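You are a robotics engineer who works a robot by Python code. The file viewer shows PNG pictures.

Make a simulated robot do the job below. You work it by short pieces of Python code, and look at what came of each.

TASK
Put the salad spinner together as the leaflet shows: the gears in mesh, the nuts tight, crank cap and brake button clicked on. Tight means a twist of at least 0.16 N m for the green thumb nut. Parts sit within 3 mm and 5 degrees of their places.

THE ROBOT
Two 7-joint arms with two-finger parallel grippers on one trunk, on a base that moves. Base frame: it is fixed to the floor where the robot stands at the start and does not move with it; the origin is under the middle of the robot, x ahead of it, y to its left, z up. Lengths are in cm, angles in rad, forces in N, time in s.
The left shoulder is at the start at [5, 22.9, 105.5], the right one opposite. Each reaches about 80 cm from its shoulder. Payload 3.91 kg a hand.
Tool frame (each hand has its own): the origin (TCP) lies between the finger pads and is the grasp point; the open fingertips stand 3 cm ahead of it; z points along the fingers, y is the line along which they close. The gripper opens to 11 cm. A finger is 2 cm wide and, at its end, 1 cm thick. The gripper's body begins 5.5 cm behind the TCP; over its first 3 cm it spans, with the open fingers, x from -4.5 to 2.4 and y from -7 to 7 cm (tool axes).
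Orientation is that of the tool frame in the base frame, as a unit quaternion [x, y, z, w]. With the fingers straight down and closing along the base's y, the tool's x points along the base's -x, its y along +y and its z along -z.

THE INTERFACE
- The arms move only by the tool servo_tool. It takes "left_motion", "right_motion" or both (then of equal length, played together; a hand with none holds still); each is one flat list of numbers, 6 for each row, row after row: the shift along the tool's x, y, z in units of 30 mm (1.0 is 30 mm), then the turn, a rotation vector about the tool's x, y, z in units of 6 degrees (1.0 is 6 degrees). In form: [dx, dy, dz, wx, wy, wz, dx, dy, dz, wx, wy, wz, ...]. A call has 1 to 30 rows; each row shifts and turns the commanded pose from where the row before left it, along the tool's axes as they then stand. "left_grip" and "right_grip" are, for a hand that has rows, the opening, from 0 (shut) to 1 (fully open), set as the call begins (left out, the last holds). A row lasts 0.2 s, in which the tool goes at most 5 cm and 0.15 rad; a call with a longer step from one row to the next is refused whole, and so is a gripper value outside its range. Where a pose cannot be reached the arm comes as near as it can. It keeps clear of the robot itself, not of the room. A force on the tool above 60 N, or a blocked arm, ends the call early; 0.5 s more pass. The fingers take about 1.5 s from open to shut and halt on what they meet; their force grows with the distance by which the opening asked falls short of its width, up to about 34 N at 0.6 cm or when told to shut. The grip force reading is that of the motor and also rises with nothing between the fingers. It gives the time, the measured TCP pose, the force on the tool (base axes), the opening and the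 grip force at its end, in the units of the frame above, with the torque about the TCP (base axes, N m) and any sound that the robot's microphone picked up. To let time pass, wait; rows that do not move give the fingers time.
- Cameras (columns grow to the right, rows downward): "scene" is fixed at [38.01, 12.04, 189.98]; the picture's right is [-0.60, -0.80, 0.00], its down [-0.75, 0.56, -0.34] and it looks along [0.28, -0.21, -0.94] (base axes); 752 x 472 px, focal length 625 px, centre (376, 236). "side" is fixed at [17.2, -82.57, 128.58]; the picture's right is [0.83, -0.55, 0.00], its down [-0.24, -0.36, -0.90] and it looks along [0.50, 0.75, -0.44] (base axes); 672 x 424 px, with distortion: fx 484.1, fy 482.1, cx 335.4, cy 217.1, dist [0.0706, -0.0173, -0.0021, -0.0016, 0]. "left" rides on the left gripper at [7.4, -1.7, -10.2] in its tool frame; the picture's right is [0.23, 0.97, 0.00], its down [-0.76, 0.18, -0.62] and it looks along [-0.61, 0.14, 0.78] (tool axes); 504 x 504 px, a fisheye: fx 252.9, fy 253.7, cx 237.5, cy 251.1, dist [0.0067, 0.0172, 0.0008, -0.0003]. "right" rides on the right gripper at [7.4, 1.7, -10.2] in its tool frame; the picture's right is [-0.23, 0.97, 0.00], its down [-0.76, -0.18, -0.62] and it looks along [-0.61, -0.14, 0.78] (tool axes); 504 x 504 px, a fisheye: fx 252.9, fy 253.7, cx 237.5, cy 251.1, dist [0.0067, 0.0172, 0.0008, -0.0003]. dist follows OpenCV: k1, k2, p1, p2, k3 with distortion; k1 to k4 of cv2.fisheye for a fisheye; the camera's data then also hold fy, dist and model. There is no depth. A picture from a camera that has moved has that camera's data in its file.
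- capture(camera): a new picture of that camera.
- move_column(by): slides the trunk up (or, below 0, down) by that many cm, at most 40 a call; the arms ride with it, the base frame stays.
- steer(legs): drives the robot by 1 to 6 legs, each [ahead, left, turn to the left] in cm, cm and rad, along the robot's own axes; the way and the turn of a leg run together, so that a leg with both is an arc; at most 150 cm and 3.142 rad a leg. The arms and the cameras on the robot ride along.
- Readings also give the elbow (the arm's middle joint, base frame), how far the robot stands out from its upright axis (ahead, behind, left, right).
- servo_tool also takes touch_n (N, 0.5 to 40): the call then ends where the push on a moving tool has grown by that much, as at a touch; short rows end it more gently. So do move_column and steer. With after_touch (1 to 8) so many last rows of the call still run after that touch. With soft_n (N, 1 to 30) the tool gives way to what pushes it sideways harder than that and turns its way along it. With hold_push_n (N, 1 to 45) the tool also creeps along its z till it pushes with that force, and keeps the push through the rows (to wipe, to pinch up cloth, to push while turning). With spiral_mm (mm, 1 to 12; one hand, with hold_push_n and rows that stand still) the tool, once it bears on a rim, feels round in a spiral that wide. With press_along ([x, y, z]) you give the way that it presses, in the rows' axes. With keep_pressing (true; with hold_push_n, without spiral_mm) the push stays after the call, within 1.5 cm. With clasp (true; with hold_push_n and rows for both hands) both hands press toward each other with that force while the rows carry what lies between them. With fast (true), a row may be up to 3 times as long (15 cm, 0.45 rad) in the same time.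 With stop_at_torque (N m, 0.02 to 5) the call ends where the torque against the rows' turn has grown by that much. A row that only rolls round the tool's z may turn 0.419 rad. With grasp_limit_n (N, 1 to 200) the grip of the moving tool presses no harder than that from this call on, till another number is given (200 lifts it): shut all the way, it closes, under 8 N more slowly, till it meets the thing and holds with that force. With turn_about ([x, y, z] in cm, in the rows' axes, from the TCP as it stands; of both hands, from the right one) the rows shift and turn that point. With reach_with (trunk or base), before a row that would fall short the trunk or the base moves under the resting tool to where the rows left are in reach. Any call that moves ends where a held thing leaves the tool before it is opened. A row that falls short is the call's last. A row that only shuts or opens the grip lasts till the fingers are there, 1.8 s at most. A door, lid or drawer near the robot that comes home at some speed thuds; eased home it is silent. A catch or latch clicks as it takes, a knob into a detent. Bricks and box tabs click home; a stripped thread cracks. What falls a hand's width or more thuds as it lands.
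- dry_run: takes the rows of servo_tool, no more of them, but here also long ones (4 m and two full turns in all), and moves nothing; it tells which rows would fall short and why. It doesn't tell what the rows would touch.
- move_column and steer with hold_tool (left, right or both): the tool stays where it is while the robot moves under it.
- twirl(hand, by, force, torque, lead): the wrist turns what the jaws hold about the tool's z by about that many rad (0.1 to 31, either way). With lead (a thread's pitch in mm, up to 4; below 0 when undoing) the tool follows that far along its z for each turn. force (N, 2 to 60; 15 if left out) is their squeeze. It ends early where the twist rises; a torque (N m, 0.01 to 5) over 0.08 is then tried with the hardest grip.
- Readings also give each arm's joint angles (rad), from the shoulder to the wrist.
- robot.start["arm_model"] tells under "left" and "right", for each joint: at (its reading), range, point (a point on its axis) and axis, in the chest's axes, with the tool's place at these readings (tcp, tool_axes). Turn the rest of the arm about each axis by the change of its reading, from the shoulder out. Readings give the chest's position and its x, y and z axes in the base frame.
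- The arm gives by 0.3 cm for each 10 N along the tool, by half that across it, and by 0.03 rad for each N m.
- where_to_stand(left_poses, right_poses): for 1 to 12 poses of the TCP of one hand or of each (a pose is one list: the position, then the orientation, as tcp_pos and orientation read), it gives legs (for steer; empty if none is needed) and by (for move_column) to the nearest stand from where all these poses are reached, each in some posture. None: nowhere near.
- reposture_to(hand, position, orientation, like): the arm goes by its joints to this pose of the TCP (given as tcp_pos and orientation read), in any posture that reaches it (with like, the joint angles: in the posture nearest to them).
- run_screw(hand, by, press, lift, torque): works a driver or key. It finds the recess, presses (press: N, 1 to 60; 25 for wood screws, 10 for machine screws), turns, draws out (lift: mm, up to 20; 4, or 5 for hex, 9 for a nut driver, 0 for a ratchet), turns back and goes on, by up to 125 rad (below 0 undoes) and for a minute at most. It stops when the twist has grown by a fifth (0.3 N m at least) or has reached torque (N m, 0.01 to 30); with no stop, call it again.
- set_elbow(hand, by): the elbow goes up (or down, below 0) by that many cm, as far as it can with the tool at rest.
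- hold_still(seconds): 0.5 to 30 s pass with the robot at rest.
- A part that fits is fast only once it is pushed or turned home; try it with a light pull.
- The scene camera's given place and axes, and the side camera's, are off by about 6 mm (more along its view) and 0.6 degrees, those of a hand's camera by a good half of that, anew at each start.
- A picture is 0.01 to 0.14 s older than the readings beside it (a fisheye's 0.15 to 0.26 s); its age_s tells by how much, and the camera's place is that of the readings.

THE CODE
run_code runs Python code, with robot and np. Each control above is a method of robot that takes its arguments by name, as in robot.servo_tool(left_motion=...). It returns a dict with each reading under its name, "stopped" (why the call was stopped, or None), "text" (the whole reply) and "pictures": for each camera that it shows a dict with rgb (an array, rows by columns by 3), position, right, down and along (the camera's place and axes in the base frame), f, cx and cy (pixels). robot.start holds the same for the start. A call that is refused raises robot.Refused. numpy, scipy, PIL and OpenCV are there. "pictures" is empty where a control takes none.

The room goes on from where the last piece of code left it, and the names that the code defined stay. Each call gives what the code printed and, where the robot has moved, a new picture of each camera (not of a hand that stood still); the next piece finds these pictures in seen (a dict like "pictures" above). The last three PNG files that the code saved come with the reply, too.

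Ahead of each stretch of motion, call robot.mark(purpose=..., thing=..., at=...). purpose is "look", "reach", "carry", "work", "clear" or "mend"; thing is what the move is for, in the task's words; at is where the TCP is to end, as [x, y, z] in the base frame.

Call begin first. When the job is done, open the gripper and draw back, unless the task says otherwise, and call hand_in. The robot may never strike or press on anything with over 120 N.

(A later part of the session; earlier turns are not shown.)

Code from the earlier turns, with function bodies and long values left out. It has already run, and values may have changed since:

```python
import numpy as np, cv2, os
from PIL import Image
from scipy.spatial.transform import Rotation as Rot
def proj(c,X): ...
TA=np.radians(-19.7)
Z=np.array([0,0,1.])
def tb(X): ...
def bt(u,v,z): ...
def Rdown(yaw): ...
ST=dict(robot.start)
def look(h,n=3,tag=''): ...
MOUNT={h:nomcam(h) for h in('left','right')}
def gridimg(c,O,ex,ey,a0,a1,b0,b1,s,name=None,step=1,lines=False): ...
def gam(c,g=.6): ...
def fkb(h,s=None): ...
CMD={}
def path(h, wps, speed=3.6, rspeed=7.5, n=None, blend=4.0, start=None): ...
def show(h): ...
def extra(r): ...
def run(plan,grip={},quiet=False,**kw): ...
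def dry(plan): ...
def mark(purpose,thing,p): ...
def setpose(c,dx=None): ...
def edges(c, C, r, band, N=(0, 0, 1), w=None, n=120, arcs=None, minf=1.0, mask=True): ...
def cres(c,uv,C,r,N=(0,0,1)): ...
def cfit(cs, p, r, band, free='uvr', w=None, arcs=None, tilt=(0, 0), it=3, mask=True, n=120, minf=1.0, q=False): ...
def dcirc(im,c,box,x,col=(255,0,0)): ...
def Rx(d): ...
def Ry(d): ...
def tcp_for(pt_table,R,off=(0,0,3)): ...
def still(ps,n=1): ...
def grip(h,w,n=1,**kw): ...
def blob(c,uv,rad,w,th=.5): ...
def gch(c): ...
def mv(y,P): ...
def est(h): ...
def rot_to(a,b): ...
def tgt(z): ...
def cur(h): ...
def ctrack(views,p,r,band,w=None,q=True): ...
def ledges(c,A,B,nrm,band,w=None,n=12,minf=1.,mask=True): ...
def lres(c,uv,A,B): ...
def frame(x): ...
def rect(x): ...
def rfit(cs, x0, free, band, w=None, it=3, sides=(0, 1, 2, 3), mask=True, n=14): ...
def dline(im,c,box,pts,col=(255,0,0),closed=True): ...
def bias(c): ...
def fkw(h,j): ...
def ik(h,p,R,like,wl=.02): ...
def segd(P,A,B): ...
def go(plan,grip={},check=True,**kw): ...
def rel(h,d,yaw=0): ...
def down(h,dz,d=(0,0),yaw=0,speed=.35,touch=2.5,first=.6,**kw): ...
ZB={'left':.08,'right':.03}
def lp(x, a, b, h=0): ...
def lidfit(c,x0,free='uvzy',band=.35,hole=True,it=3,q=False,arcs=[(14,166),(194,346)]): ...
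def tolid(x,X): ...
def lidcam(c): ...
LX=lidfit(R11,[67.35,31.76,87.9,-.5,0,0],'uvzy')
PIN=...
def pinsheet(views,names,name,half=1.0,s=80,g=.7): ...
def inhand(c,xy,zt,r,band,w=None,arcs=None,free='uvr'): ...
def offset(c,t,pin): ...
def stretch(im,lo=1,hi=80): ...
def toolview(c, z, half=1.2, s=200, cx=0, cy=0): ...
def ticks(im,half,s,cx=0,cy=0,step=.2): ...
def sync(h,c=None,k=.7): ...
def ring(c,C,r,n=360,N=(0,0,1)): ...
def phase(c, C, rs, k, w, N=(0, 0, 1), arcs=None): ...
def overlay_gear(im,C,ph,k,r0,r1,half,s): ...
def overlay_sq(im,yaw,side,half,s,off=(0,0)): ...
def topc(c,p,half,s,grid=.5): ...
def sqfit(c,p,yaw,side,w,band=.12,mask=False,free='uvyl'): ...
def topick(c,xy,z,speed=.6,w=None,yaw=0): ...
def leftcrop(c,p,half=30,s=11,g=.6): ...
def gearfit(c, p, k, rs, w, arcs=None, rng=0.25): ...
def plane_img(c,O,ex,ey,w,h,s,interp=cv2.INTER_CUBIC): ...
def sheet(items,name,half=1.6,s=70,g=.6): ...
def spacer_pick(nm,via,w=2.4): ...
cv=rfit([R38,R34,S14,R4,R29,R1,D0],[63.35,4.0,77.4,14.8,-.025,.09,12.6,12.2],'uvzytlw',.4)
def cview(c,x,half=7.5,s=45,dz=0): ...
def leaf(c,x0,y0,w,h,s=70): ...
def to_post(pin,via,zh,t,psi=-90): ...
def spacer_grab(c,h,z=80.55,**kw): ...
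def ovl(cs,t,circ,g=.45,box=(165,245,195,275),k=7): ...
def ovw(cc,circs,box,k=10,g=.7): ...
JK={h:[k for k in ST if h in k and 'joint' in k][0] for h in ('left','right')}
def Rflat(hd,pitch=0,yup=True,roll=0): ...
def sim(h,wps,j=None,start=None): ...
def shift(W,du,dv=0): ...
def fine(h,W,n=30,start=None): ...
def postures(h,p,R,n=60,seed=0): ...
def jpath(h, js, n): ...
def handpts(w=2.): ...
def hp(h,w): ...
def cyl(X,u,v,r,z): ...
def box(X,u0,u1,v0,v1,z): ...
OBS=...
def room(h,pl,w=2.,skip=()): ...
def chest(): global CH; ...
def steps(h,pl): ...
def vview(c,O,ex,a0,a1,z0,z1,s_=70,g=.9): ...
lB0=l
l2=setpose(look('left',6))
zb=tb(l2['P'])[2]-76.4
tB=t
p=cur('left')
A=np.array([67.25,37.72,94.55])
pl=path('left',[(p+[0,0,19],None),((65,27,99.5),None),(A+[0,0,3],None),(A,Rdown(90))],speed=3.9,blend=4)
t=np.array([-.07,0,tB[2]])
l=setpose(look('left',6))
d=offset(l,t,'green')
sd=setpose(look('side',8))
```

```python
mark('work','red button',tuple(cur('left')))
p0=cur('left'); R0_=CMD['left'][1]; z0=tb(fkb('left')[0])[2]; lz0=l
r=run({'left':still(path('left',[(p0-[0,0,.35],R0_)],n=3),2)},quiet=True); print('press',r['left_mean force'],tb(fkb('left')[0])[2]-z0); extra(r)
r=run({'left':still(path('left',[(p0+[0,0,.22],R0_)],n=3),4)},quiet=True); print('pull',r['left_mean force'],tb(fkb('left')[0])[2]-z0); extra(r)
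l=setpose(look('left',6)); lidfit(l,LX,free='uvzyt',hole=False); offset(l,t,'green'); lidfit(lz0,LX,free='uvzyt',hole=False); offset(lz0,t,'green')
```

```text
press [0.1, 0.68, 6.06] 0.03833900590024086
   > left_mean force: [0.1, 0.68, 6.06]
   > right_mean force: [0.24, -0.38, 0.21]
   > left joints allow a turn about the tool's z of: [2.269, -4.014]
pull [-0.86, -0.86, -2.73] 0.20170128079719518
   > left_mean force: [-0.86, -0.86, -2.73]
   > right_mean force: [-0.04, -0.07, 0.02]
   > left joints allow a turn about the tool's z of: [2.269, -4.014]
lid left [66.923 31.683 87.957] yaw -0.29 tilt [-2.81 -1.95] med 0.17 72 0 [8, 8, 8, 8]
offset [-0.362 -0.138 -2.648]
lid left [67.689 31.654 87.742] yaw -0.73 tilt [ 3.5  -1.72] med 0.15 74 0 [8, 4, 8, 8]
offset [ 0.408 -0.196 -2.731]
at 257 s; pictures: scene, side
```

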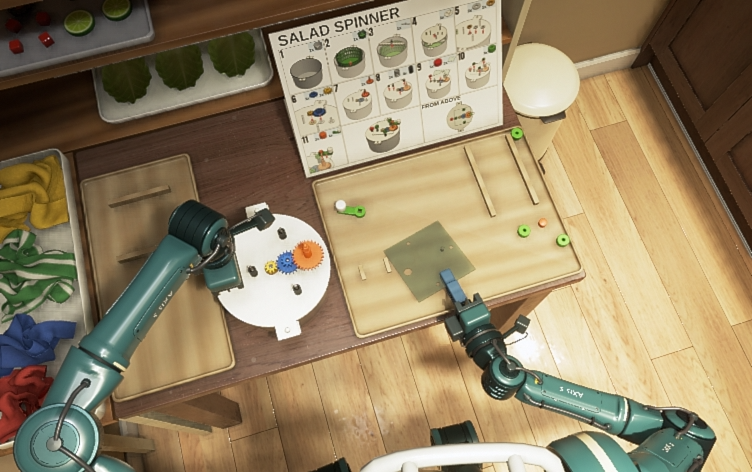

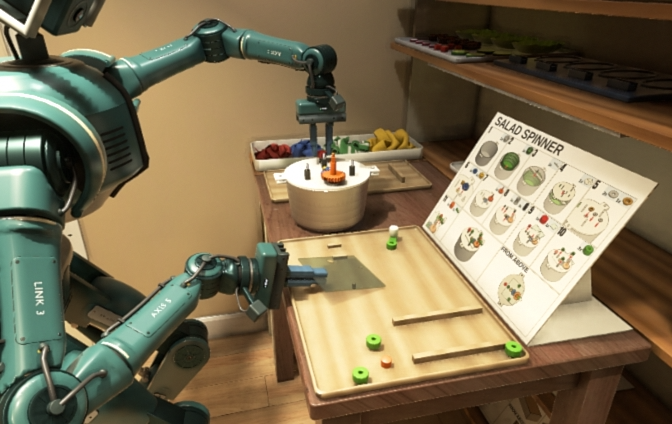

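```python
mark('clear','red button',(67.4,38,97))
run({'left':path('left',[(p0-[0,0,.06],R0_)],n=2)},quiet=True)
r=grip('left',3.3,quiet=True,grasp_limit_n=200); extra(r)
s=setpose(look('scene',6))
xp=rfit([s,lB0],[63.6,3.85,78.3,14.2,.223,.057,cv[6],cv[7]],'uvy',.5)
Op,Rq=frame(xp); c=setpose(look('right',2))
Op=Op-Rq.apply([0,0,.18])
TR=(c['R'].inv().apply(Op-c['P']),c['R'].inv()*Rq); print('plate in right tool',TR[0].round(2),TR[1].as_matrix().round(3))
# make it exact: the plate lies in the pads' plane
ax=TR[1].apply([1,0,0]); ang=np.arctan2(ax[0],ax[2]); ex_=np.array([np.sin(ang),0,np.cos(ang)]); ez_=np.array([0,-1.,0])
TR=(TR[0]*[1,0,1],Rot.from_matrix(np.c_[ex_,np.cross(ez_,ex_),ez_])); print(np.degrees(ang))
def plate_pose(u,v,z,yaw): return bt(u,v,z),Rot.from_euler('z',TA+np.radians(yaw))
def hand_for(PP,T): R=PP[1]*T[1].inv(); return tb(PP[0]-R.apply(T[0])),R
PF=plate_pose(67.23,29.75,90.1,179.5); RLf=Rflat(-57,0,True); tcpL=PF[0]+PF[1].apply([5.91,-5.79,0]); print(tb(tcpL))
TL=(RLf.inv().apply(PF[0]-tcpL),RLf.inv()*PF[1])
PH=plate_pose(52,19,100,119.3); HR=hand_for(PH,TR); HL=hand_for(PH,TL); print(HR[0],HL[0])
pR=cur('right')
plR=path('right',[(pR+[0,0,4.2],Rflat(8,6,False)),((58,4,91.5),Rflat(45,0,False)),((57,9,98.5),Rflat(80,0,False)),HR],speed=2.5,rspeed=5,blend=4)
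zl=tb(HL[1].apply([0,0,1])); pL=cur('left'); pre=HL[0]-5.5*zl
plL=path('left',[(pL+[0,0,5],Rdown(90)),(pre-3*zl+[0,0,2],None),(pre,HL[1])],speed=2,rspeed=5,blend=4)
room('right',plR,.4); room('left',plL,3.3); steps('right',plR); steps('left',plL)
dry({'right':plR,'left':plL})
for h,pl in (('right',plR),('left',plL)):
    j=np.array(ST[JK[h]])
    for i,(p,R) in enumerate(pl):
        j,e=ik(h,p,R,j)
        if i%3==2 or i==len(pl)-1: print(h,j.round(2),round(e,2),tb(fkw(h,j)[2][3]).round(0))
```

```text
> left_mean force: [1.19, 0.06, 0.65]
   > right_mean force: [-0.09, 0.06, 0.08]
   > left joints allow a turn about the tool's z of: [2.269, -4.014]
rect [63.571  3.936 78.3  ] yaw 13.47 tilt [12.78  3.27] size [12.95 12.45] med 0.23 [14, 14, 14, 14, 14, 7, 0, 10]
plate in right tool [-1.4   0.11  6.74] [[-0.124 -0.992 -0.009]
 [ 0.004  0.008 -1.   ]
 [ 0.992 -0.124  0.002]]
-7.140349211572692
[61.37075168 35.59135336 90.1       ]
[ 55.83804173  13.28167432 100.        ] [ 54.1570308  26.9874538 100.       ]
right room {'table': (np.float64(1.3), 1), 'rim': (np.float64(1.7), 4)}
left room {'bowl': (np.float64(2.2), 0), 'tabs': (np.float64(3.8), 0), 'pL': (np.float64(2.1), 2), 'stem': (np.float64(0.6), 1)}
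right 30 max step 1.50 0.087
left 30 max step 1.37 0.087
30 every row is in reach
right [ 0.02  0.83 -0.73  2.3  -0.65 -0.89 -0.3 ] 0.0 [ 21. -25.  83.]
right [ 0.03  0.89 -0.69  2.34 -0.66 -0.79 -0.24] 0.0 [ 21. -26.  85.]
right [ 0.09  1.05 -0.63  2.34 -0.56 -0.5  -0.15] 0.0 [ 22. -29.  89.]
right [ 0.18  1.14 -0.59  2.28 -0.49 -0.16 -0.08] 0.0 [ 23. -30.  92.]
right [ 0.43  1.19 -0.72  2.19 -0.45  0.14  0.02] 0.0 [ 25. -31.  94.]
right [ 0.68  1.14 -0.84  2.09 -0.49  0.44  0.16] 0.0 [ 29. -30.  95.]
right [ 0.84  1.02 -0.89  1.95 -0.5   0.74  0.23] 0.0 [ 33. -28.  95.]
right [ 0.95  0.87 -0.93  1.78 -0.48  1.02  0.24] 0.0 [ 37. -26.  94.]
right [ 1.01  0.77 -0.96  1.68 -0.47  1.18  0.24] 0.0 [ 39. -23.  94.]
right [ 1.03  0.74 -0.96  1.64 -0.47  1.24  0.24] 0.0 [ 40. -22.  94.]
left [ 1.94  0.56 -1.89  1.4  -1.25  1.51 -0.78] 0.0 [ 45.  58. 115.]
left [ 1.99  0.56 -1.86  1.39 -1.18  1.58 -0.77] 0.0 [ 44.  58. 116.]
left [ 1.95  0.55 -1.82  1.26 -1.    1.69 -0.73] 0.0 [ 45.  58. 115.]
left [ 1.9   0.57 -1.79  1.2  -0.81  1.76 -0.63] 0.0 [ 45.  58. 114.]
left [ 1.85  0.61 -1.76  1.19 -0.63  1.78 -0.5 ] 0.0 [ 45.  59. 112.]
left [ 1.8   0.67 -1.74  1.24 -0.45  1.75 -0.36] 0.0 [ 44.  61. 111.]
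left [ 1.73  0.75 -1.73  1.32 -0.27  1.66 -0.25] 0.0 [ 43.  63. 109.]
left [ 1.65  0.82 -1.72  1.42 -0.12  1.53 -0.18] 0.0 [ 42.  64. 107.]
left [ 1.58  0.86 -1.72  1.5  -0.01  1.42 -0.16] 0.0 [ 41.  65. 105.]
left [ 1.56  0.87 -1.72  1.52  0.03  1.39 -0.16] 0.0 [ 41.  65. 105.]
at 259 s; pictures: scene, left, side
```

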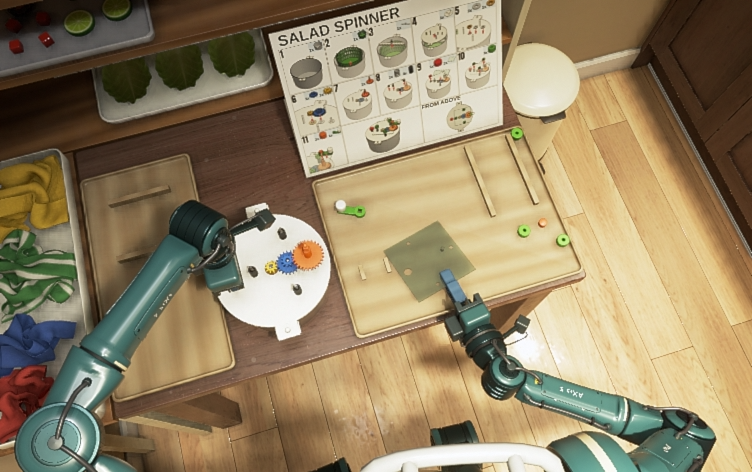

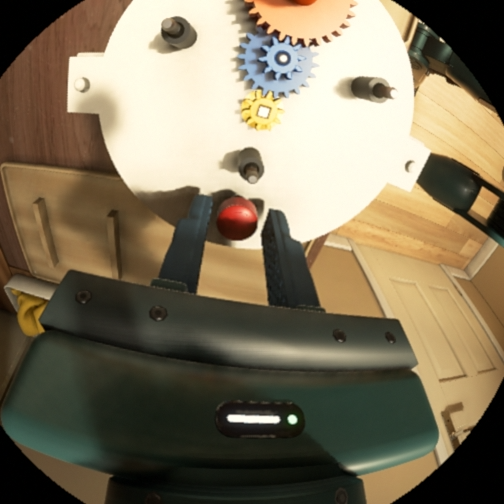

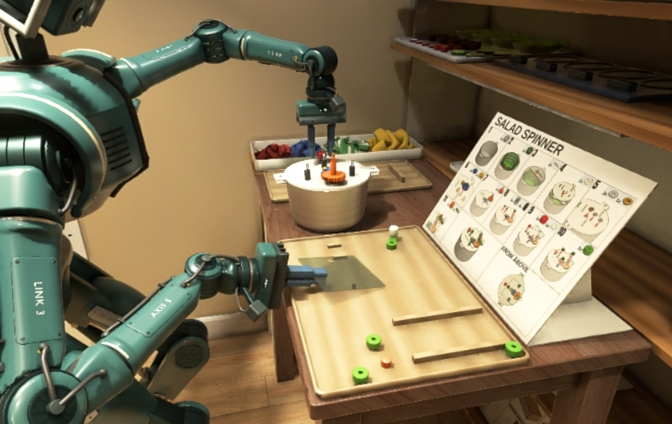

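```python
pre=HL[0]-6.3*zl
plL=path('left',[(pL+[0,0,5],Rdown(90)),(pre,HL[1])],speed=2,rspeed=5.2,blend=3,n=30)
gs=np.array([(a,b,0) for a in np.linspace(-6.47,6.47,14) for b in np.linspace(-6.22,6.22,14)])
def proom(pl,T):
    best={}
    for i,(p,R) in enumerate(pl):
        X=tb(p+R.apply(T[0]+T[1].apply(gs)))
        for k,f in OBS.items():
            m=f(X).min()
            if m<best.get(k,(99,))[0]: best[k]=(round(float(m),1),i)
    print('plate room',{k:v for k,v in best.items() if v[0]<6})
proom(plR,TR); room('left',plL,3.3)
dm=[np.linalg.norm((p+R.apply(TR[0]+TR[1].apply(gs)))[:,None]-(q+Q.apply(hp('left',3.3)))[None],axis=2).min() for (p,R),(q,Q) in zip(plR,plL)]; print(np.round(dm,1))
assert min(dm)>1.5
mark('carry','clear cover',tuple(HR[0]))
r=go({'right':plR,'left':plL})
print(tb(ST['right_elbow']),tb(ST['left_elbow']))
```

```text
plate room {'table': (0.6, 0), 'rim': (3.5, 0), 'bowl': (4.9, 10), 'shaft': (5.1, 18)}
left room {'bowl': (np.float64(2.2), 0), 'tabs': (np.float64(3.8), 0), 'pL': (np.float64(2.1), 2), 'stem': (np.float64(0.6), 2)}
[28.8 28.6 28.3 27.8 27.1 26.1 24.8 23.2 21.6 20.  18.5 17.1 15.7 14.4
 13.2 12.3 11.5 10.7  9.7  8.5  7.5  6.4  5.2  4.1  3.4  3.1  3.   3.1
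  3.1  3. ]
Traceback (most recent call last):
  File "code130", line 16, in <module>
    r=go({'right':plR,'left':plL})
  File "code35", line 8, in go
    r=run(plan,grip,**kw)
  File "code10", line 63, in run
    if not quiet: show(h)
                  ~~~~^^^
  File "code10", line 49, in show
    print(h,'cmd',tb(CMD[h][0]).round(2),*ang(CMD[h][1]),'| meas',tb(m).round(2),*ang(Rm),'| fk',tb(p).round(2),*ang(R),'| F',tb(ST[h+'_wrist_force']).round(1),'T',tb(ST[h+'_torque']).round(2),'w',ST[h+'_grip_width'],'gf',ST[h+'_gripper_force'],'j',ST[h+'_joint angles'])
                                          ~~~^^^^^^^^^^^
TypeError: 'numpy.float64' object is not callable
at 266 s; pictures: scene, right, left, side
```

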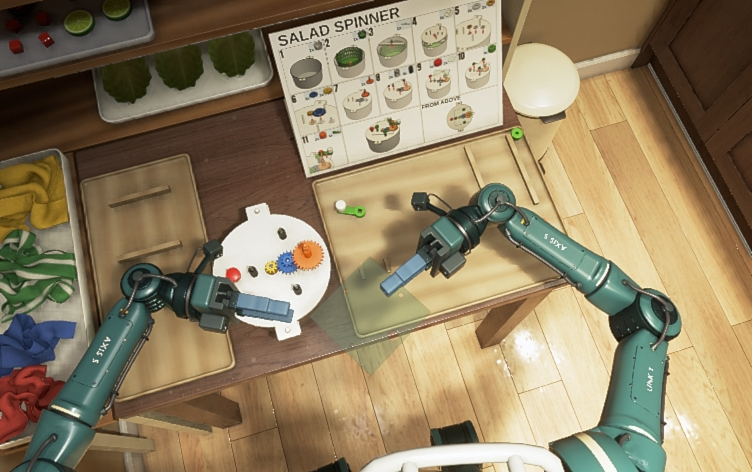

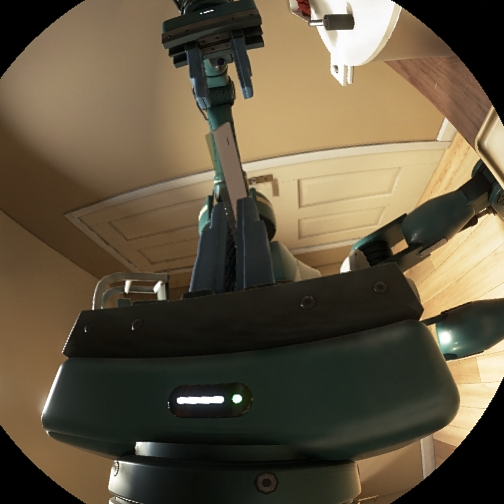

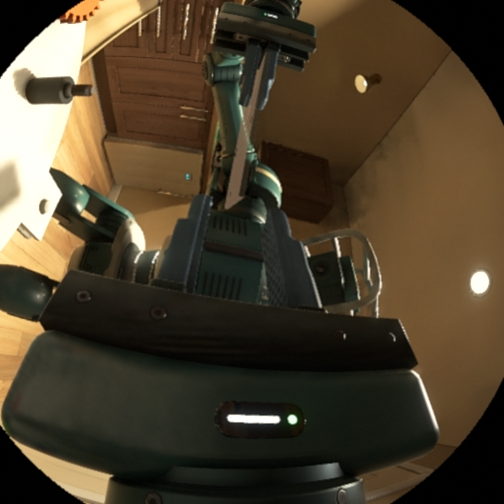

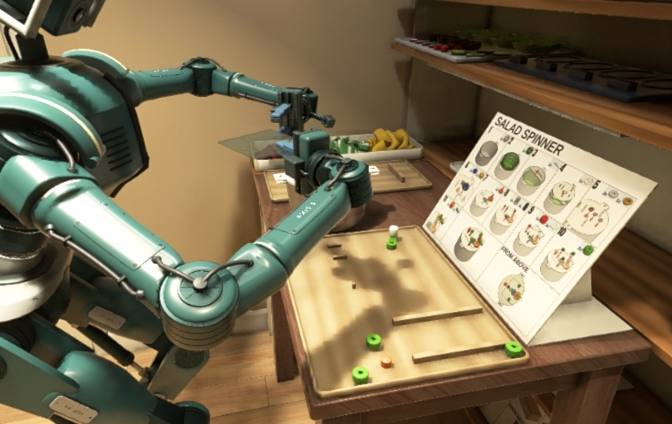

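```python
def ang(R):
    x,y,z=[tb(R.apply(e)) for e in np.eye(3)]
    if abs(z[2])>.5: return round(float(np.degrees(np.arctan2(-y[0],y[1]))),2),np.degrees(z[:2]/-z[2]).round(2)
    return round(float(np.degrees(np.arctan2(z[1],z[0]))),2),np.degrees([-np.arcsin(z[2]),np.arcsin(x[2])]).round(2)
CMD['left']=plL[-1]; CMD['right']=plR[-1]; show('left'); show('right'); print(ST['stopped'],tb(ST['right_elbow']),tb(ST['left_elbow']))
l=setpose(look('left',8)); c=setpose(look('right',8)); s=setpose(look('scene',8))
def pedges(PP,th=.36):
    C_=np.array([(6.47,6.22),(-6.47,6.22),(-6.47,-6.22),(6.47,-6.22),(6.47,6.22)]); P=[]
    for dz in (-th/2,th/2):
        for a,b in zip(C_,C_[1:]):
            for f in np.linspace(0,1,27): P.append(list(a+f*(b-a))+[dz])
    return PP[0]+PP[1].apply(P)
def ovp(cc,P,box,k=6,g=.7,col=(255,0,0)):
    a=gam(cc,g)['rgb'][box[0]:box[1],box[2]:box[3]]; a=cv2.resize(np.clip(a,0,255).astype(np.uint8),None,fx=k,fy=k,interpolation=cv2.INTER_CUBIC)
    q=(np.array(proj(cc,np.array(P))).reshape(-1,2)-[box[2],box[0]]+.5)*k-.5
    for x_,y_ in q: cv2.circle(a,(int(round(x_)),int(round(y_))),1,col,-1)
    return a
PPr=(c['P']+c['R'].apply(TR[0]),c['R']*TR[1])
Image.fromarray(np.hstack([ovp(l,pedges(PPr),(40,240,190,310),5),ovp(c,pedges(PPr),(40,240,170,290),5)])).save('a.png')
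Image.fromarray(ovp(s,pedges(PPr),(240,390,270,450),6,.9)).save('b.png')
```

```text
left cmd [ 57.04  32.59 100.  ] -117.2 [0. 0.] | meas [57.01 32.45 99.91] -117.12 [-0.45  0.19] | fk [56.98 32.58 99.99] -117.07 [-0.34  0.14] | F [ 0.5 -0.9 -1.1] T [-0.03  0.04  0.  ] w 3.31 gf 0.0 j [1.527, 0.874, -1.691, 1.504, 0.014, 1.407, -0.161]
right cmd [ 55.84  13.28 100.  ] 112.16 [-0.  0.] | meas [ 55.88  13.16 100.02] 112.13 [-0.47  0.66] | fk [ 55.79  13.16 100.18] 112.15 [-0.5  0.7] | F [-0.7  0.3  0. ] T [-0.03 -0.03  0.01] w 0.36 gf 33.8 j [0.997, 0.733, -0.93, 1.641, -0.483, 1.25, 0.239]
None [ 39.68840126 -22.56175537  93.65      ] [ 40.90148488  65.5970566  104.62      ]
at 266 s; pictures: a.png, b.png
```

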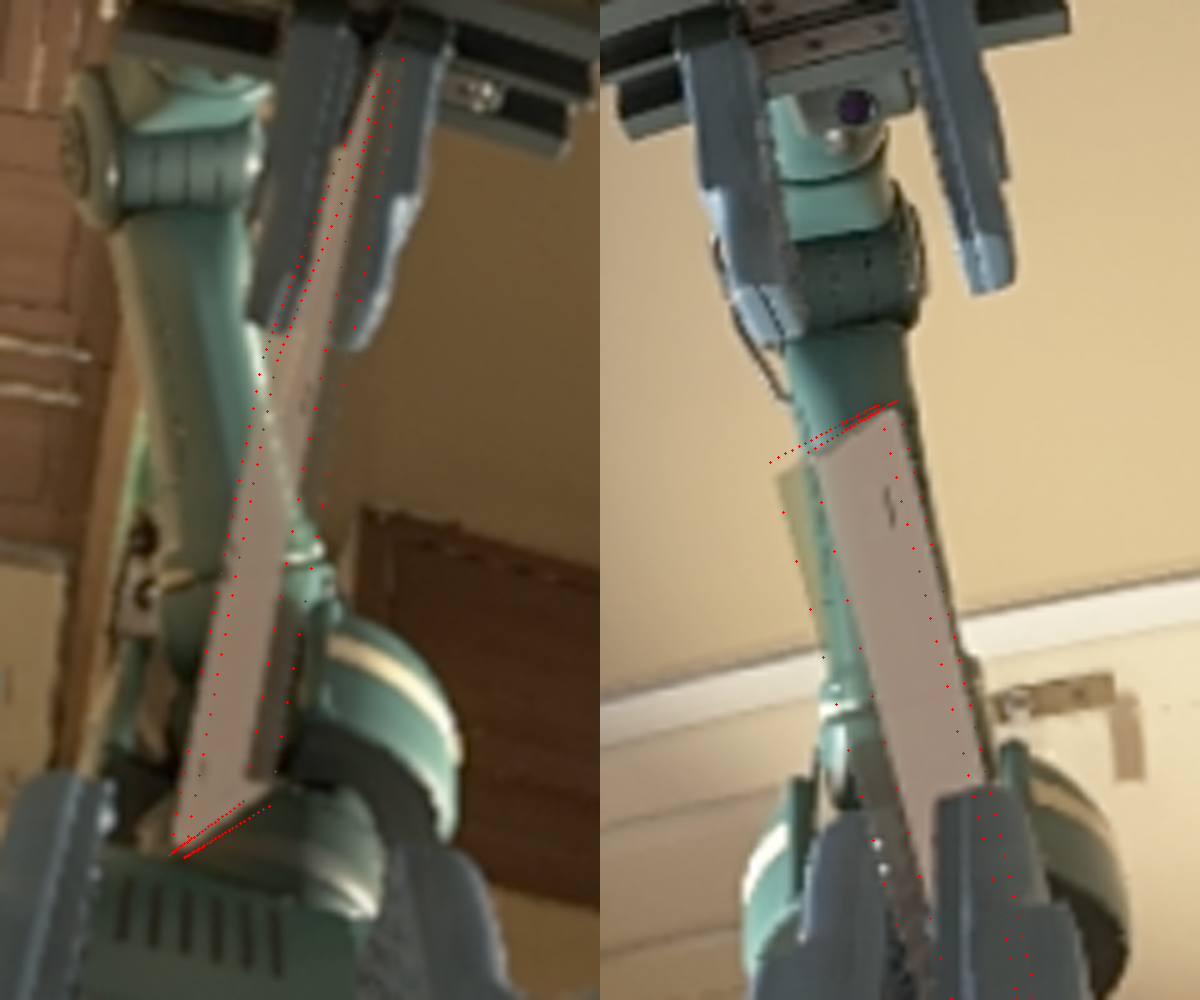

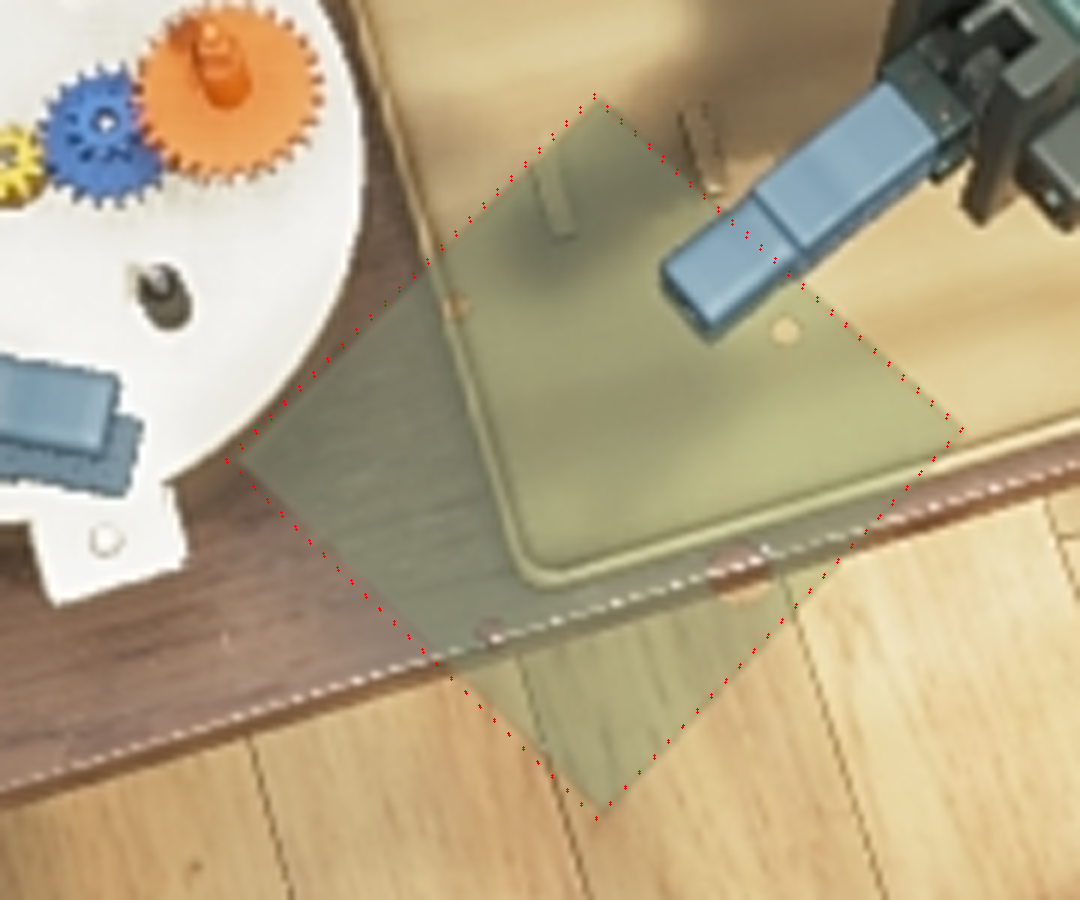

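```python
sync('left',l,1.)
tgt,Rt=hand_for(PPr,TL); tgt=tgt-[0,0,.08]; eR=CMD['left'][1]*l['R'].inv(); print(tgt,ang(Rt),ang(eR*Rt))
Rt=Rot.from_rotvec((eR*Rt*CMD['left'][1].inv()).as_rotvec()*.7)*CMD['left'][1]; zl=tb(Rt.apply([0,0,1]))
mark('reach','clear cover',tuple(tgt))
r=go({'left':still(path('left',[(tgt-4.3*zl,Rt),(tgt,Rt)],speed=1.,rspeed=2,blend=1),1)},{'left':1.5})
l=setpose(look('left',6)); c=setpose(look('right',6))
Image.fromarray(np.hstack([ovp(l,pedges(PPr),(120,300,190,310),5),ovp(c,pedges(PPr),(40,220,170,290),5)])).save('a.png')
```

```text
[ 54.10948267  26.8974388  100.17889313] (-117.27, array([0.8 , 0.03])) (-117.37, array([ 1.2 , -0.11]))
left cmd [ 54.11  26.9  100.18] -117.32 [ 0.84 -0.08] | meas [ 53.91  27.07 100.09] -117.12 [ 0.66 -0.11] | fk [ 54.04  27.08 100.25] -117.03 [ 0.54 -0.2 ] | F [-0.3 -0.6  0. ] T [0.01 0.   0.02] w 1.52 gf 0.0 j [1.525, 0.841, -1.674, 1.672, -0.003, 1.203, -0.136]
t 267.8 stopped None chest [ 13.99  20.32 105.73]
   > left joints allow a turn about the tool's z of: [3.665, -3.665]
at 268 s; pictures: scene, left, side, a.png
```

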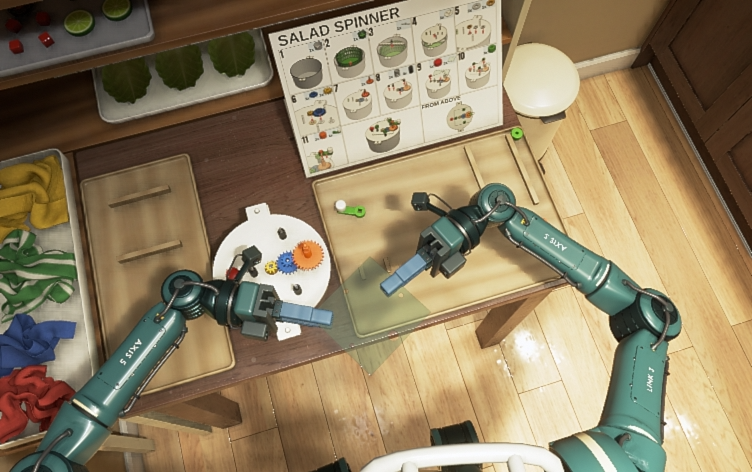

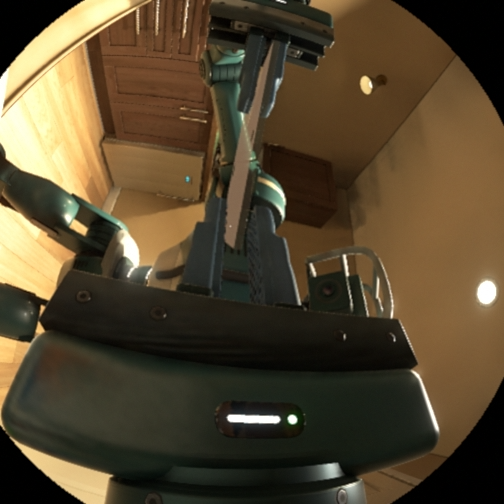

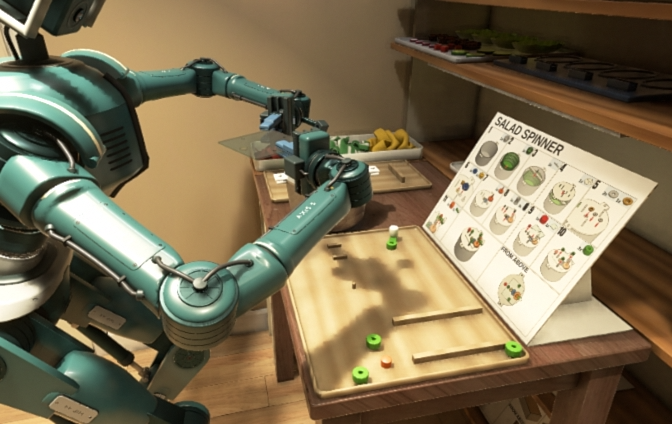

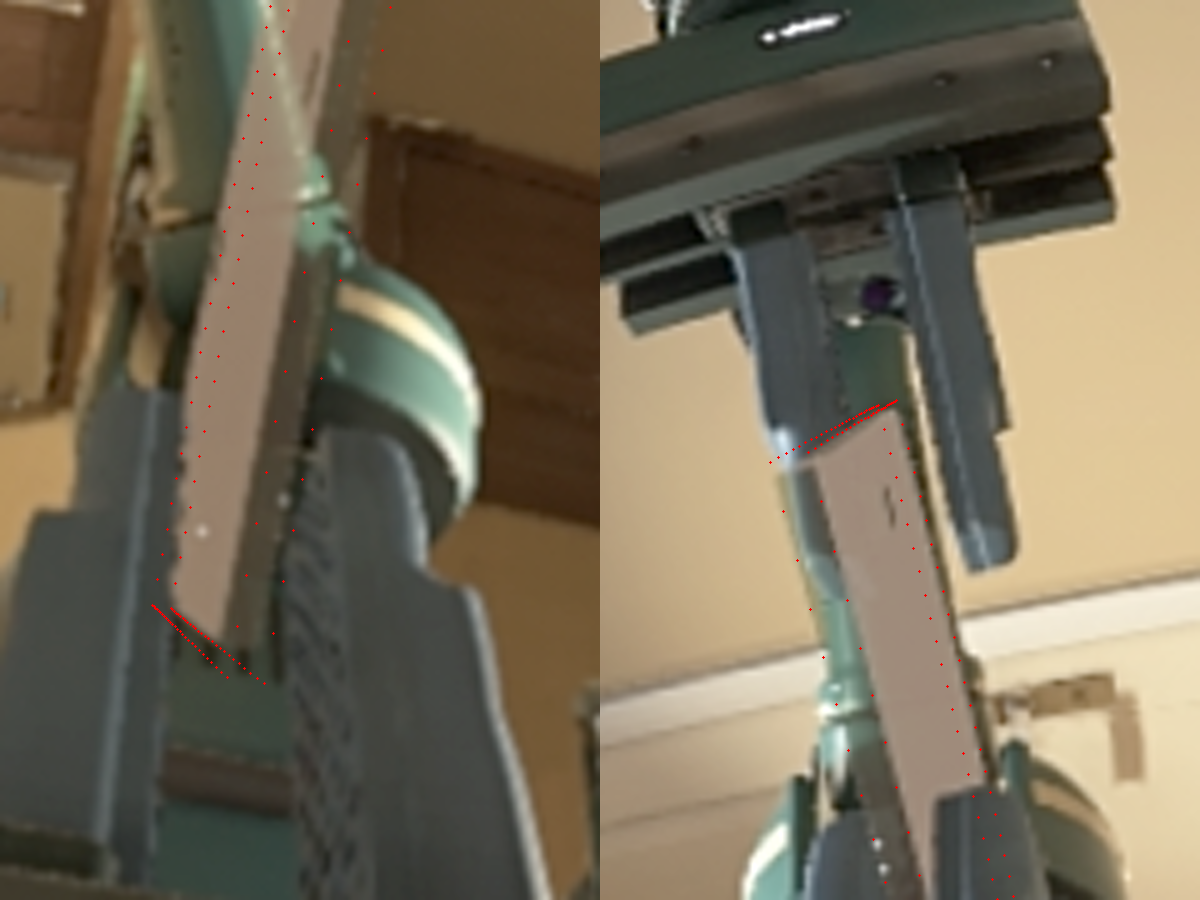

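```python
mark('carry','clear cover',tuple(cur('left')))
r=grip('left',0); assert .2<ST['left_grip_width']<.55
r=grip('right',2.0); show('left')
l=setpose(look('left',6)); s=setpose(look('scene',6))
xq=tb(PPr[0]); xh=rfit([s],[xq[0],xq[1],xq[2],119.3,0,0,cv[6]-.05,cv[7]-.05],'uvy',.5)
Image.fromarray(np.hstack([ovp(l,pedges(PPr),(100,280,190,310),5),cv2.resize(cview(gam(s,.9),xh),(900,900))])).save('a.png')
```

```text
left cmd [ 54.11  26.9  100.18] -117.32 [ 0.84 -0.08] | meas [ 53.91  27.07 100.07] -117.12 [ 0.66 -0.11] | fk [ 54.04  27.08 100.25] -117.03 [ 0.54 -0.2 ] | F [ 0.2 -0.  -0.1] T [ 0.    0.02 -0.05] w 0.37 gf 33.8 j [1.525, 0.841, -1.674, 1.672, -0.003, 1.203, -0.136]
t 268.4 stopped None chest [ 13.99  20.32 105.73]
   > left_mean force: [-0.31, 0.01, 0.26]
   > right_mean force: [0.11, 0.11, -0.82]
   > left joints allow a turn about the tool's z of: [3.665, -3.665]
right cmd [ 55.84  13.28 100.  ] 112.16 [-0.  0.] | meas [ 55.88  13.15 100.04] 112.21 [-0.47  0.58] | fk [ 55.77  13.18 100.11] 112.19 [-0.47  0.49] | F [-0.7  0.1 -0.4] T [ 0.02 -0.02  0.04] w 2.02 gf 0.0 j [0.997, 0.733, -0.932, 1.641, -0.483, 1.25, 0.241]
t 269.0 stopped None chest [ 13.99  20.32 105.73]
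   > left_mean force: [0.11, 0.19, 0.14]
   > right_mean force: [0.2, -0.29, -0.13]
   > right joints allow a turn about the tool's z of: [3.665, -3.665]
left cmd [ 54.11  26.9  100.18] -117.32 [ 0.84 -0.08] | meas [ 53.91  27.06 100.05] -117.12 [ 0.74 -0.32] | fk [ 54.03  27.05 100.29] -117.1 [ 0.7  -0.17] | F [-0.1 -0.3  0.6] T [ 0.07  0.   -0.01] w 0.37 gf 34.5 j [1.527, 0.84, -1.674, 1.672, -0.005, 1.203, -0.134]
rect [ 51.874  18.787 100.147] yaw 119.71 tilt [0. 0.] size [12.9 12.4] med 0.28 [14, 14, 14, 14]
at 269 s; pictures: scene, right, left, side, a.png
```

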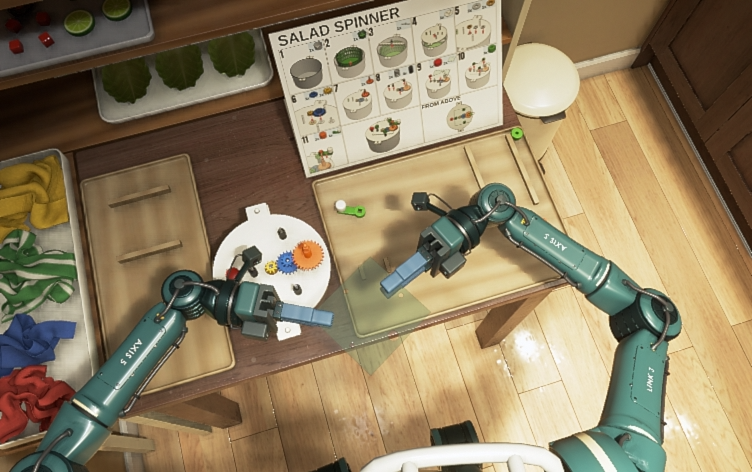

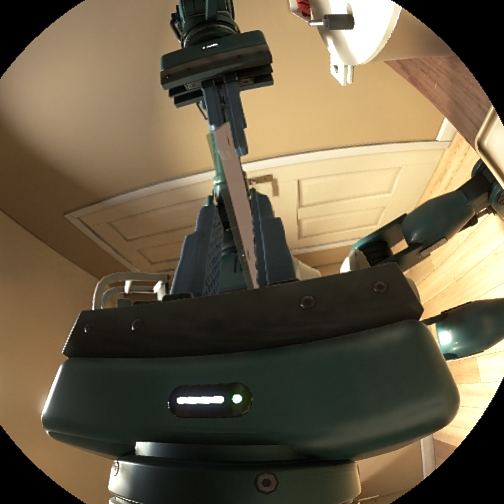

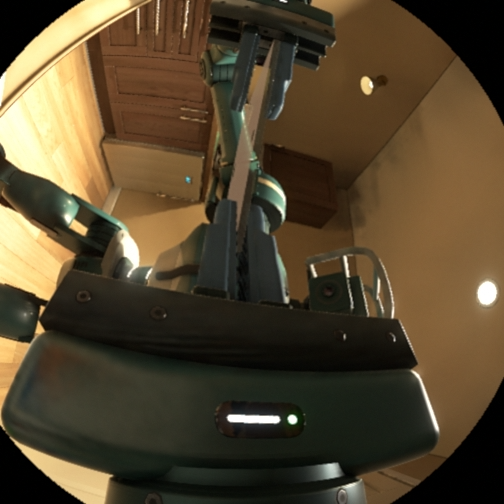

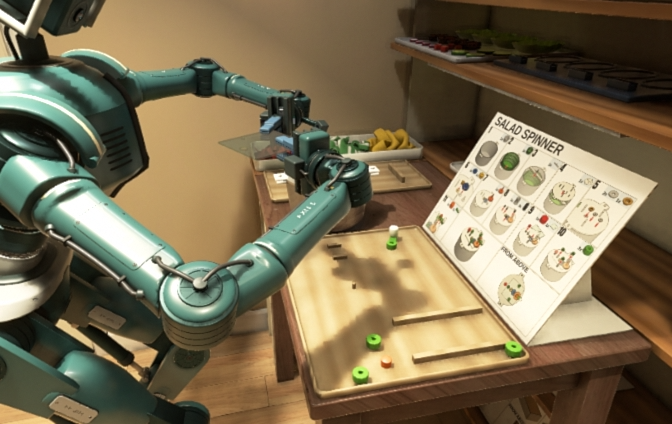

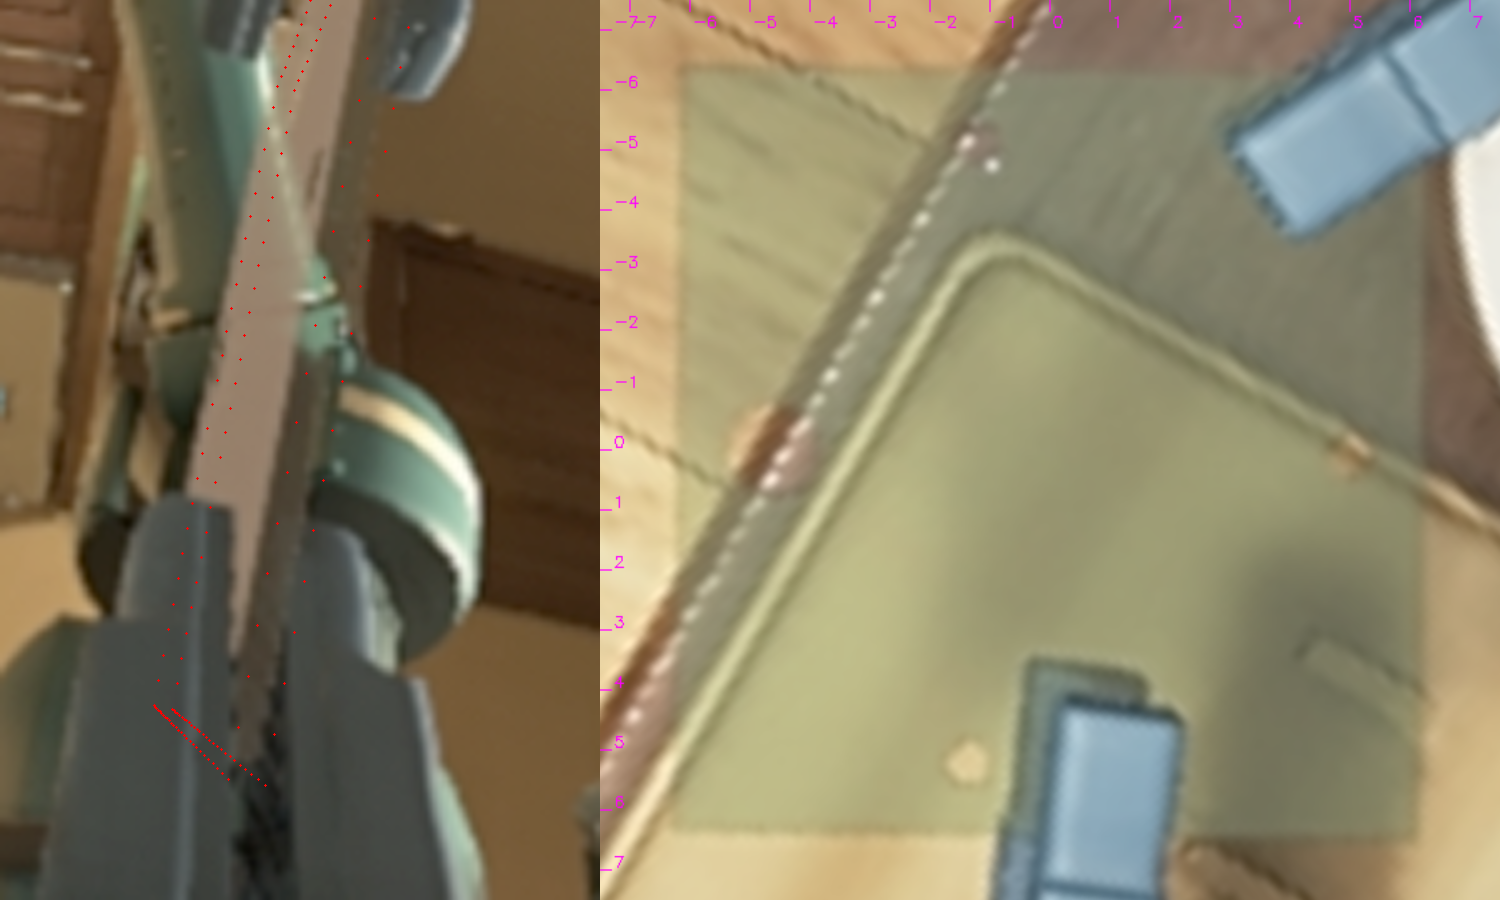

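```python
c=setpose(look('right',10)); l=setpose(look('left',10))
PP0=plate_pose(xh[0],xh[1],0,xh[3]); 
def edgeview(cc,A,B,z0,z1,s_=90,ext=1):
    A=tb(PP0[0]+PP0[1].apply([A[0],A[1],0])); B=tb(PP0[0]+PP0[1].apply([B[0],B[1],0])); L=np.linalg.norm(B-A)
    return gridimg(gam(cc,.6),bt(*A),bt(*(B-A)/L),-Z,-ext,L+ext,-z1,-z0,s_,None,.5)
ims=[edgeview(c,(-6.45,-6.2),(6.45,-6.2),98.8,101.2),edgeview(l,(-6.45,-6.2),(6.45,-6.2),98.8,101.2),edgeview(c,(-6.45,-6.2),(-6.45,6.2),98.8,101.2),edgeview(l,(-6.45,6.2),(6.45,6.2),98.8,101.2)]
W=max(i.shape[1] for i in ims); Image.fromarray(np.vstack([np.pad(i,((0,4),(0,W-i.shape[1]),(0,0))) for i in ims])).save('a.png')
print(tb(c['P']),tb(c['position']),tb(l['P']),tb(l['position']),ang(l['R']),ang(c['R']))
```

```text
[ 55.76704571  13.192856   100.08917034] [66.69095288  6.37712715 98.21611807] [ 53.96561375  27.00609669 100.14488227] [65.19092801 32.49815775 98.59258658] (-117.09, array([ 0.71, -0.2 ])) (112.12, array([-0.47,  0.52]))
at 269 s; pictures: a.png
```

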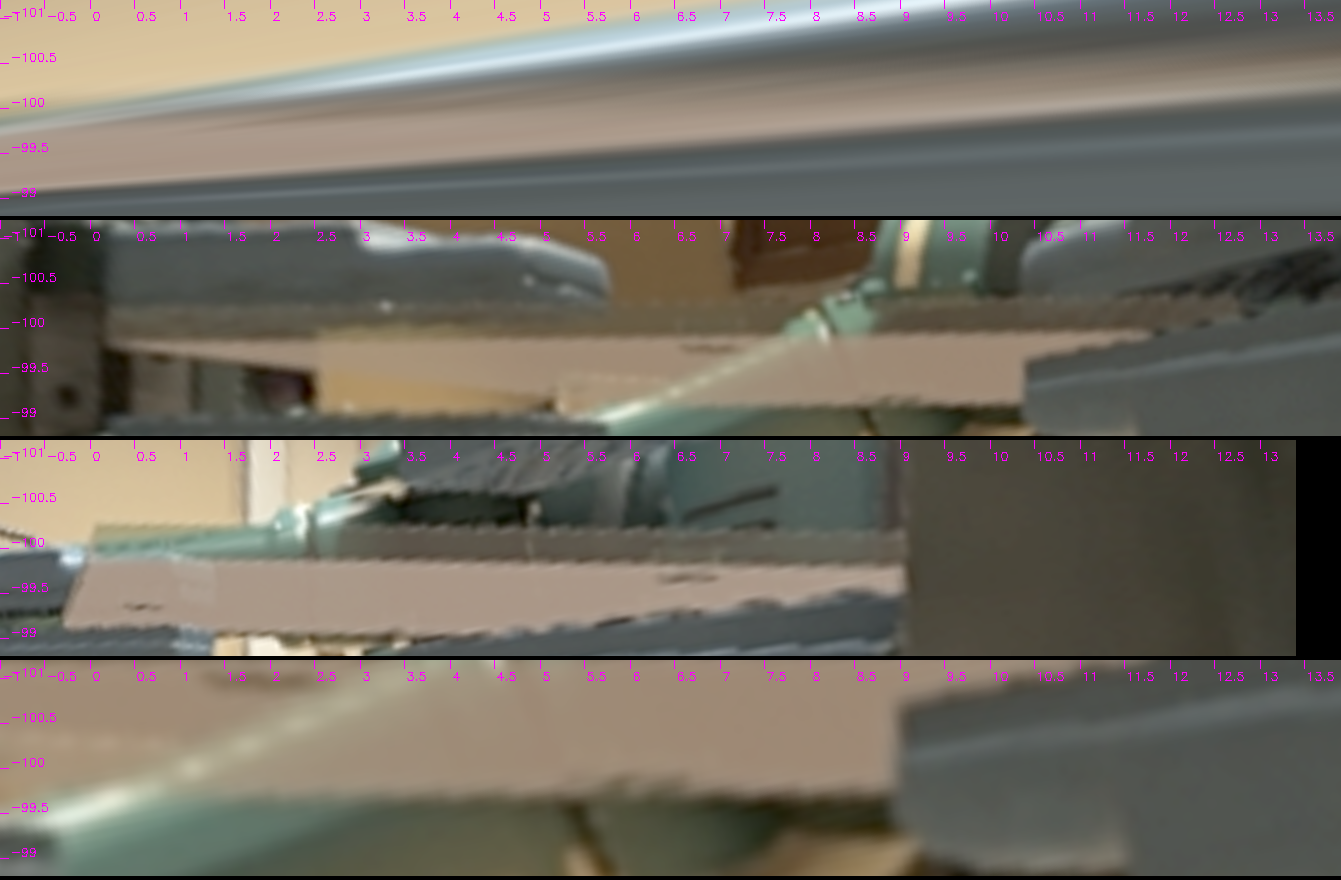

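```python
def flatT(P,R,O,Q):
    o=R.inv().apply(O-P); ax=(R.inv()*Q).apply([1,0,0]); a_=np.arctan2(ax[0],ax[2]); e1=np.array([np.sin(a_),0,np.cos(a_)]); e3=np.array([0,1.,0])
    return o*[1,0,1],Rot.from_matrix(np.c_[e1,np.cross(e3,e1),e3])
TL=flatT(l['P'],l['R'],*plate_pose(xh[0],xh[1],100.05,xh[3])); print(TL[0].round(2))
sync('left',l,1.); sync('right',c,1.)
HV=hand_for(plate_pose(67.24,29.8,95.5,179.5),TL); print(HV[0],ang(HV[1]))
pL=cur('left'); pR=cur('right'); zr=tb(CMD['right'][1].apply([0,0,1]))
plL=path('left',[(HV[0]+[-1,-1,3],None),HV],speed=1.5,rspeed=4,blend=3,n=21)
plL=[CMD['left']]*6+plL+[plL[-1]]*3
Ro=Rdown(-120)*Rot.from_euler('y',17,degrees=True); camO=np.array([66.3,28,115.]); To=camO-tb(Ro.apply(MOUNT['right'][0])); print(To)
plR=still(path('right',[(pR-4.8*zr,CMD['right'][1]),((58.5,10.5,105),None),(To+[-.5,-3,2.5],None),(To,Ro)],speed=2,rspeed=6,blend=3,n=27),3)
proom(plL,TL); room('left',plL,.4); room('right',plR,2); steps('left',plL); steps('right',plR)
def gap(A,B): return np.linalg.norm(A[:,None]-B[None],axis=2).min()
print(np.round([gap(p+R.apply(TL[0]+TL[1].apply(gs)),q+Q.apply(hp('right',2))) for (p,R),(q,Q) in zip(plL,plR)],1))
print(np.round([gap(p+R.apply(hp('left',.4)),q+Q.apply(hp('right',2))) for (p,R),(q,Q) in zip(plL,plR)],1))
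dry({'right':plR,'left':plL})
for h,pl in (('right',plR),('left',plL+fine('left',[(HV[0]-[0,0,5.5],HV[1])],3,start=plL[-1]))):
    j=np.array(ST[JK[h]])
    for i,(p,R) in enumerate(pl):
        j,e=ik(h,p,R,j)
        if i%4==3 or i==len(pl)-1: print(h,j.round(2),round(e,2),tb(fkw(h,j)[2][3]).round(0))
# what the right camera would see there
fake=dict(c); fake['position']=bt(*To)+Ro.apply(MOUNT['right'][0]); fake['right'],fake['down'],fake['along']=Ro.apply(MOUNT['right'][1])
for nm in ('orange','postL','postF','postN'): print(nm,proj(fake,lp(LX,*PIN[nm][:2],7.7)).round(0),proj(fake,lp(LX,*PIN[nm][:2],3.65)).round(0))
print([proj(fake,lp(LX,a_,b_,0)).round(0) for a_,b_ in ((0,12),(0,-12),(-10,0),(10,0))])
```

```text
[1.88 0.   8.27]
[61.18945034 35.74345257 95.5       ] (-57.3, array([-0.,  0.]))
[ 62.6152435   25.33096126 102.81012576]
plate room {'shaft': (1.0, 26), 'ogear': (5.8, 29), 'pL': (4.0, 26), 'pF': (4.0, 26), 'pN': (4.0, 26), 'stem': (4.6, 29)}
left room {'bowl': (np.float64(2.2), 29), 'tabs': (np.float64(4.2), 11), 'pL': (np.float64(4.1), 29), 'pN': (np.float64(3.9), 6)}
right room {}
left 30 max step 0.85 0.067
right 30 max step 1.21 0.090
[0.9 0.9 0.9 0.9 0.8 1.2 1.5 1.7 1.8 2.  2.1 2.1 2.1 2.2 2.2 2.3 2.5 2.6
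 2.8 3.  3.1 3.4 3.6 3.7 3.9 3.9 4.  4.  4.  4. ]
[ 7.6  8.   8.6  9.5 10.6 11.5 11.7 11.7 11.6 11.4 11.2 10.8 10.2  9.7
  9.2  8.8  8.4  8.   7.5  7.   6.5  6.2  6.   5.8  5.7  5.7  5.6  5.6
  5.6  5.6]
30 every row is in reach
right [ 1.01  0.75 -0.92  1.6  -0.47  1.3   0.25] 0.0 [ 39. -23.  94.]
right [ 1.17  0.74 -0.94  1.52 -0.56  1.43  0.27] 0.0 [ 41. -23.  97.]
right [ 1.4   0.63 -1.01  1.47 -0.78  1.52  0.28] 0.0 [ 45. -20. 102.]
right [ 1.57  0.47 -1.12  1.41 -1.02  1.56  0.24] 0.0 [ 47. -15. 106.]
right [ 1.72  0.3  -1.24  1.36 -1.24  1.57  0.2 ] 0.0 [ 49. -10. 110.]
right [ 1.78  0.19 -1.34  1.37 -1.41  1.56  0.19] 0.0 [ 49.  -7. 112.]
right [ 1.79  0.17 -1.37  1.38 -1.45  1.55  0.19] 0.0 [ 49.  -6. 113.]
right [ 1.79  0.17 -1.37  1.38 -1.45  1.55  0.19] 0.0 [ 49.  -6. 113.]
left [ 1.53  0.84 -1.67  1.67 -0.01  1.21 -0.13] 0.0 [ 41.  65. 104.]
left [ 1.53  0.86 -1.67  1.68 -0.    1.19 -0.13] 0.0 [ 41.  65. 104.]
left [ 1.51  0.97 -1.67  1.76  0.01  1.03 -0.15] 0.0 [ 38.  67. 104.]
left [ 1.48  1.11 -1.66  1.86  0.05  0.8  -0.2 ] 0.0 [ 35.  70. 104.]
left [ 1.41  1.22 -1.62  1.96  0.13  0.55 -0.3 ] 0.0 [ 32.  71. 103.]
left [ 1.18  1.27 -1.44  2.06  0.34  0.3  -0.58] 0.0 [ 30.  72. 101.]
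left [ 1.07  1.27 -1.34  2.08  0.42  0.23 -0.69] 0.0 [ 29.  72. 100.]
left [ 0.92  1.23 -1.28  2.03  0.46  0.28 -0.82] 0.0 [29. 72. 98.]
left [ 0.86  1.21 -1.27  2.    0.47  0.3  -0.87] 0.0 [29. 71. 98.]
orange [[290. 174.]] [[284. 171.]]
postL [[205.  83.]] [[213.  94.]]
postF [[313.  99.]] [[303. 108.]]
postN [[211. 186.]] [[218. 181.]]
[array([[322.,  55.]]), array([[161., 197.]]), array([[176.,  61.]]), array([[300., 192.]])]
at 269 s; pictures: scene, side
```

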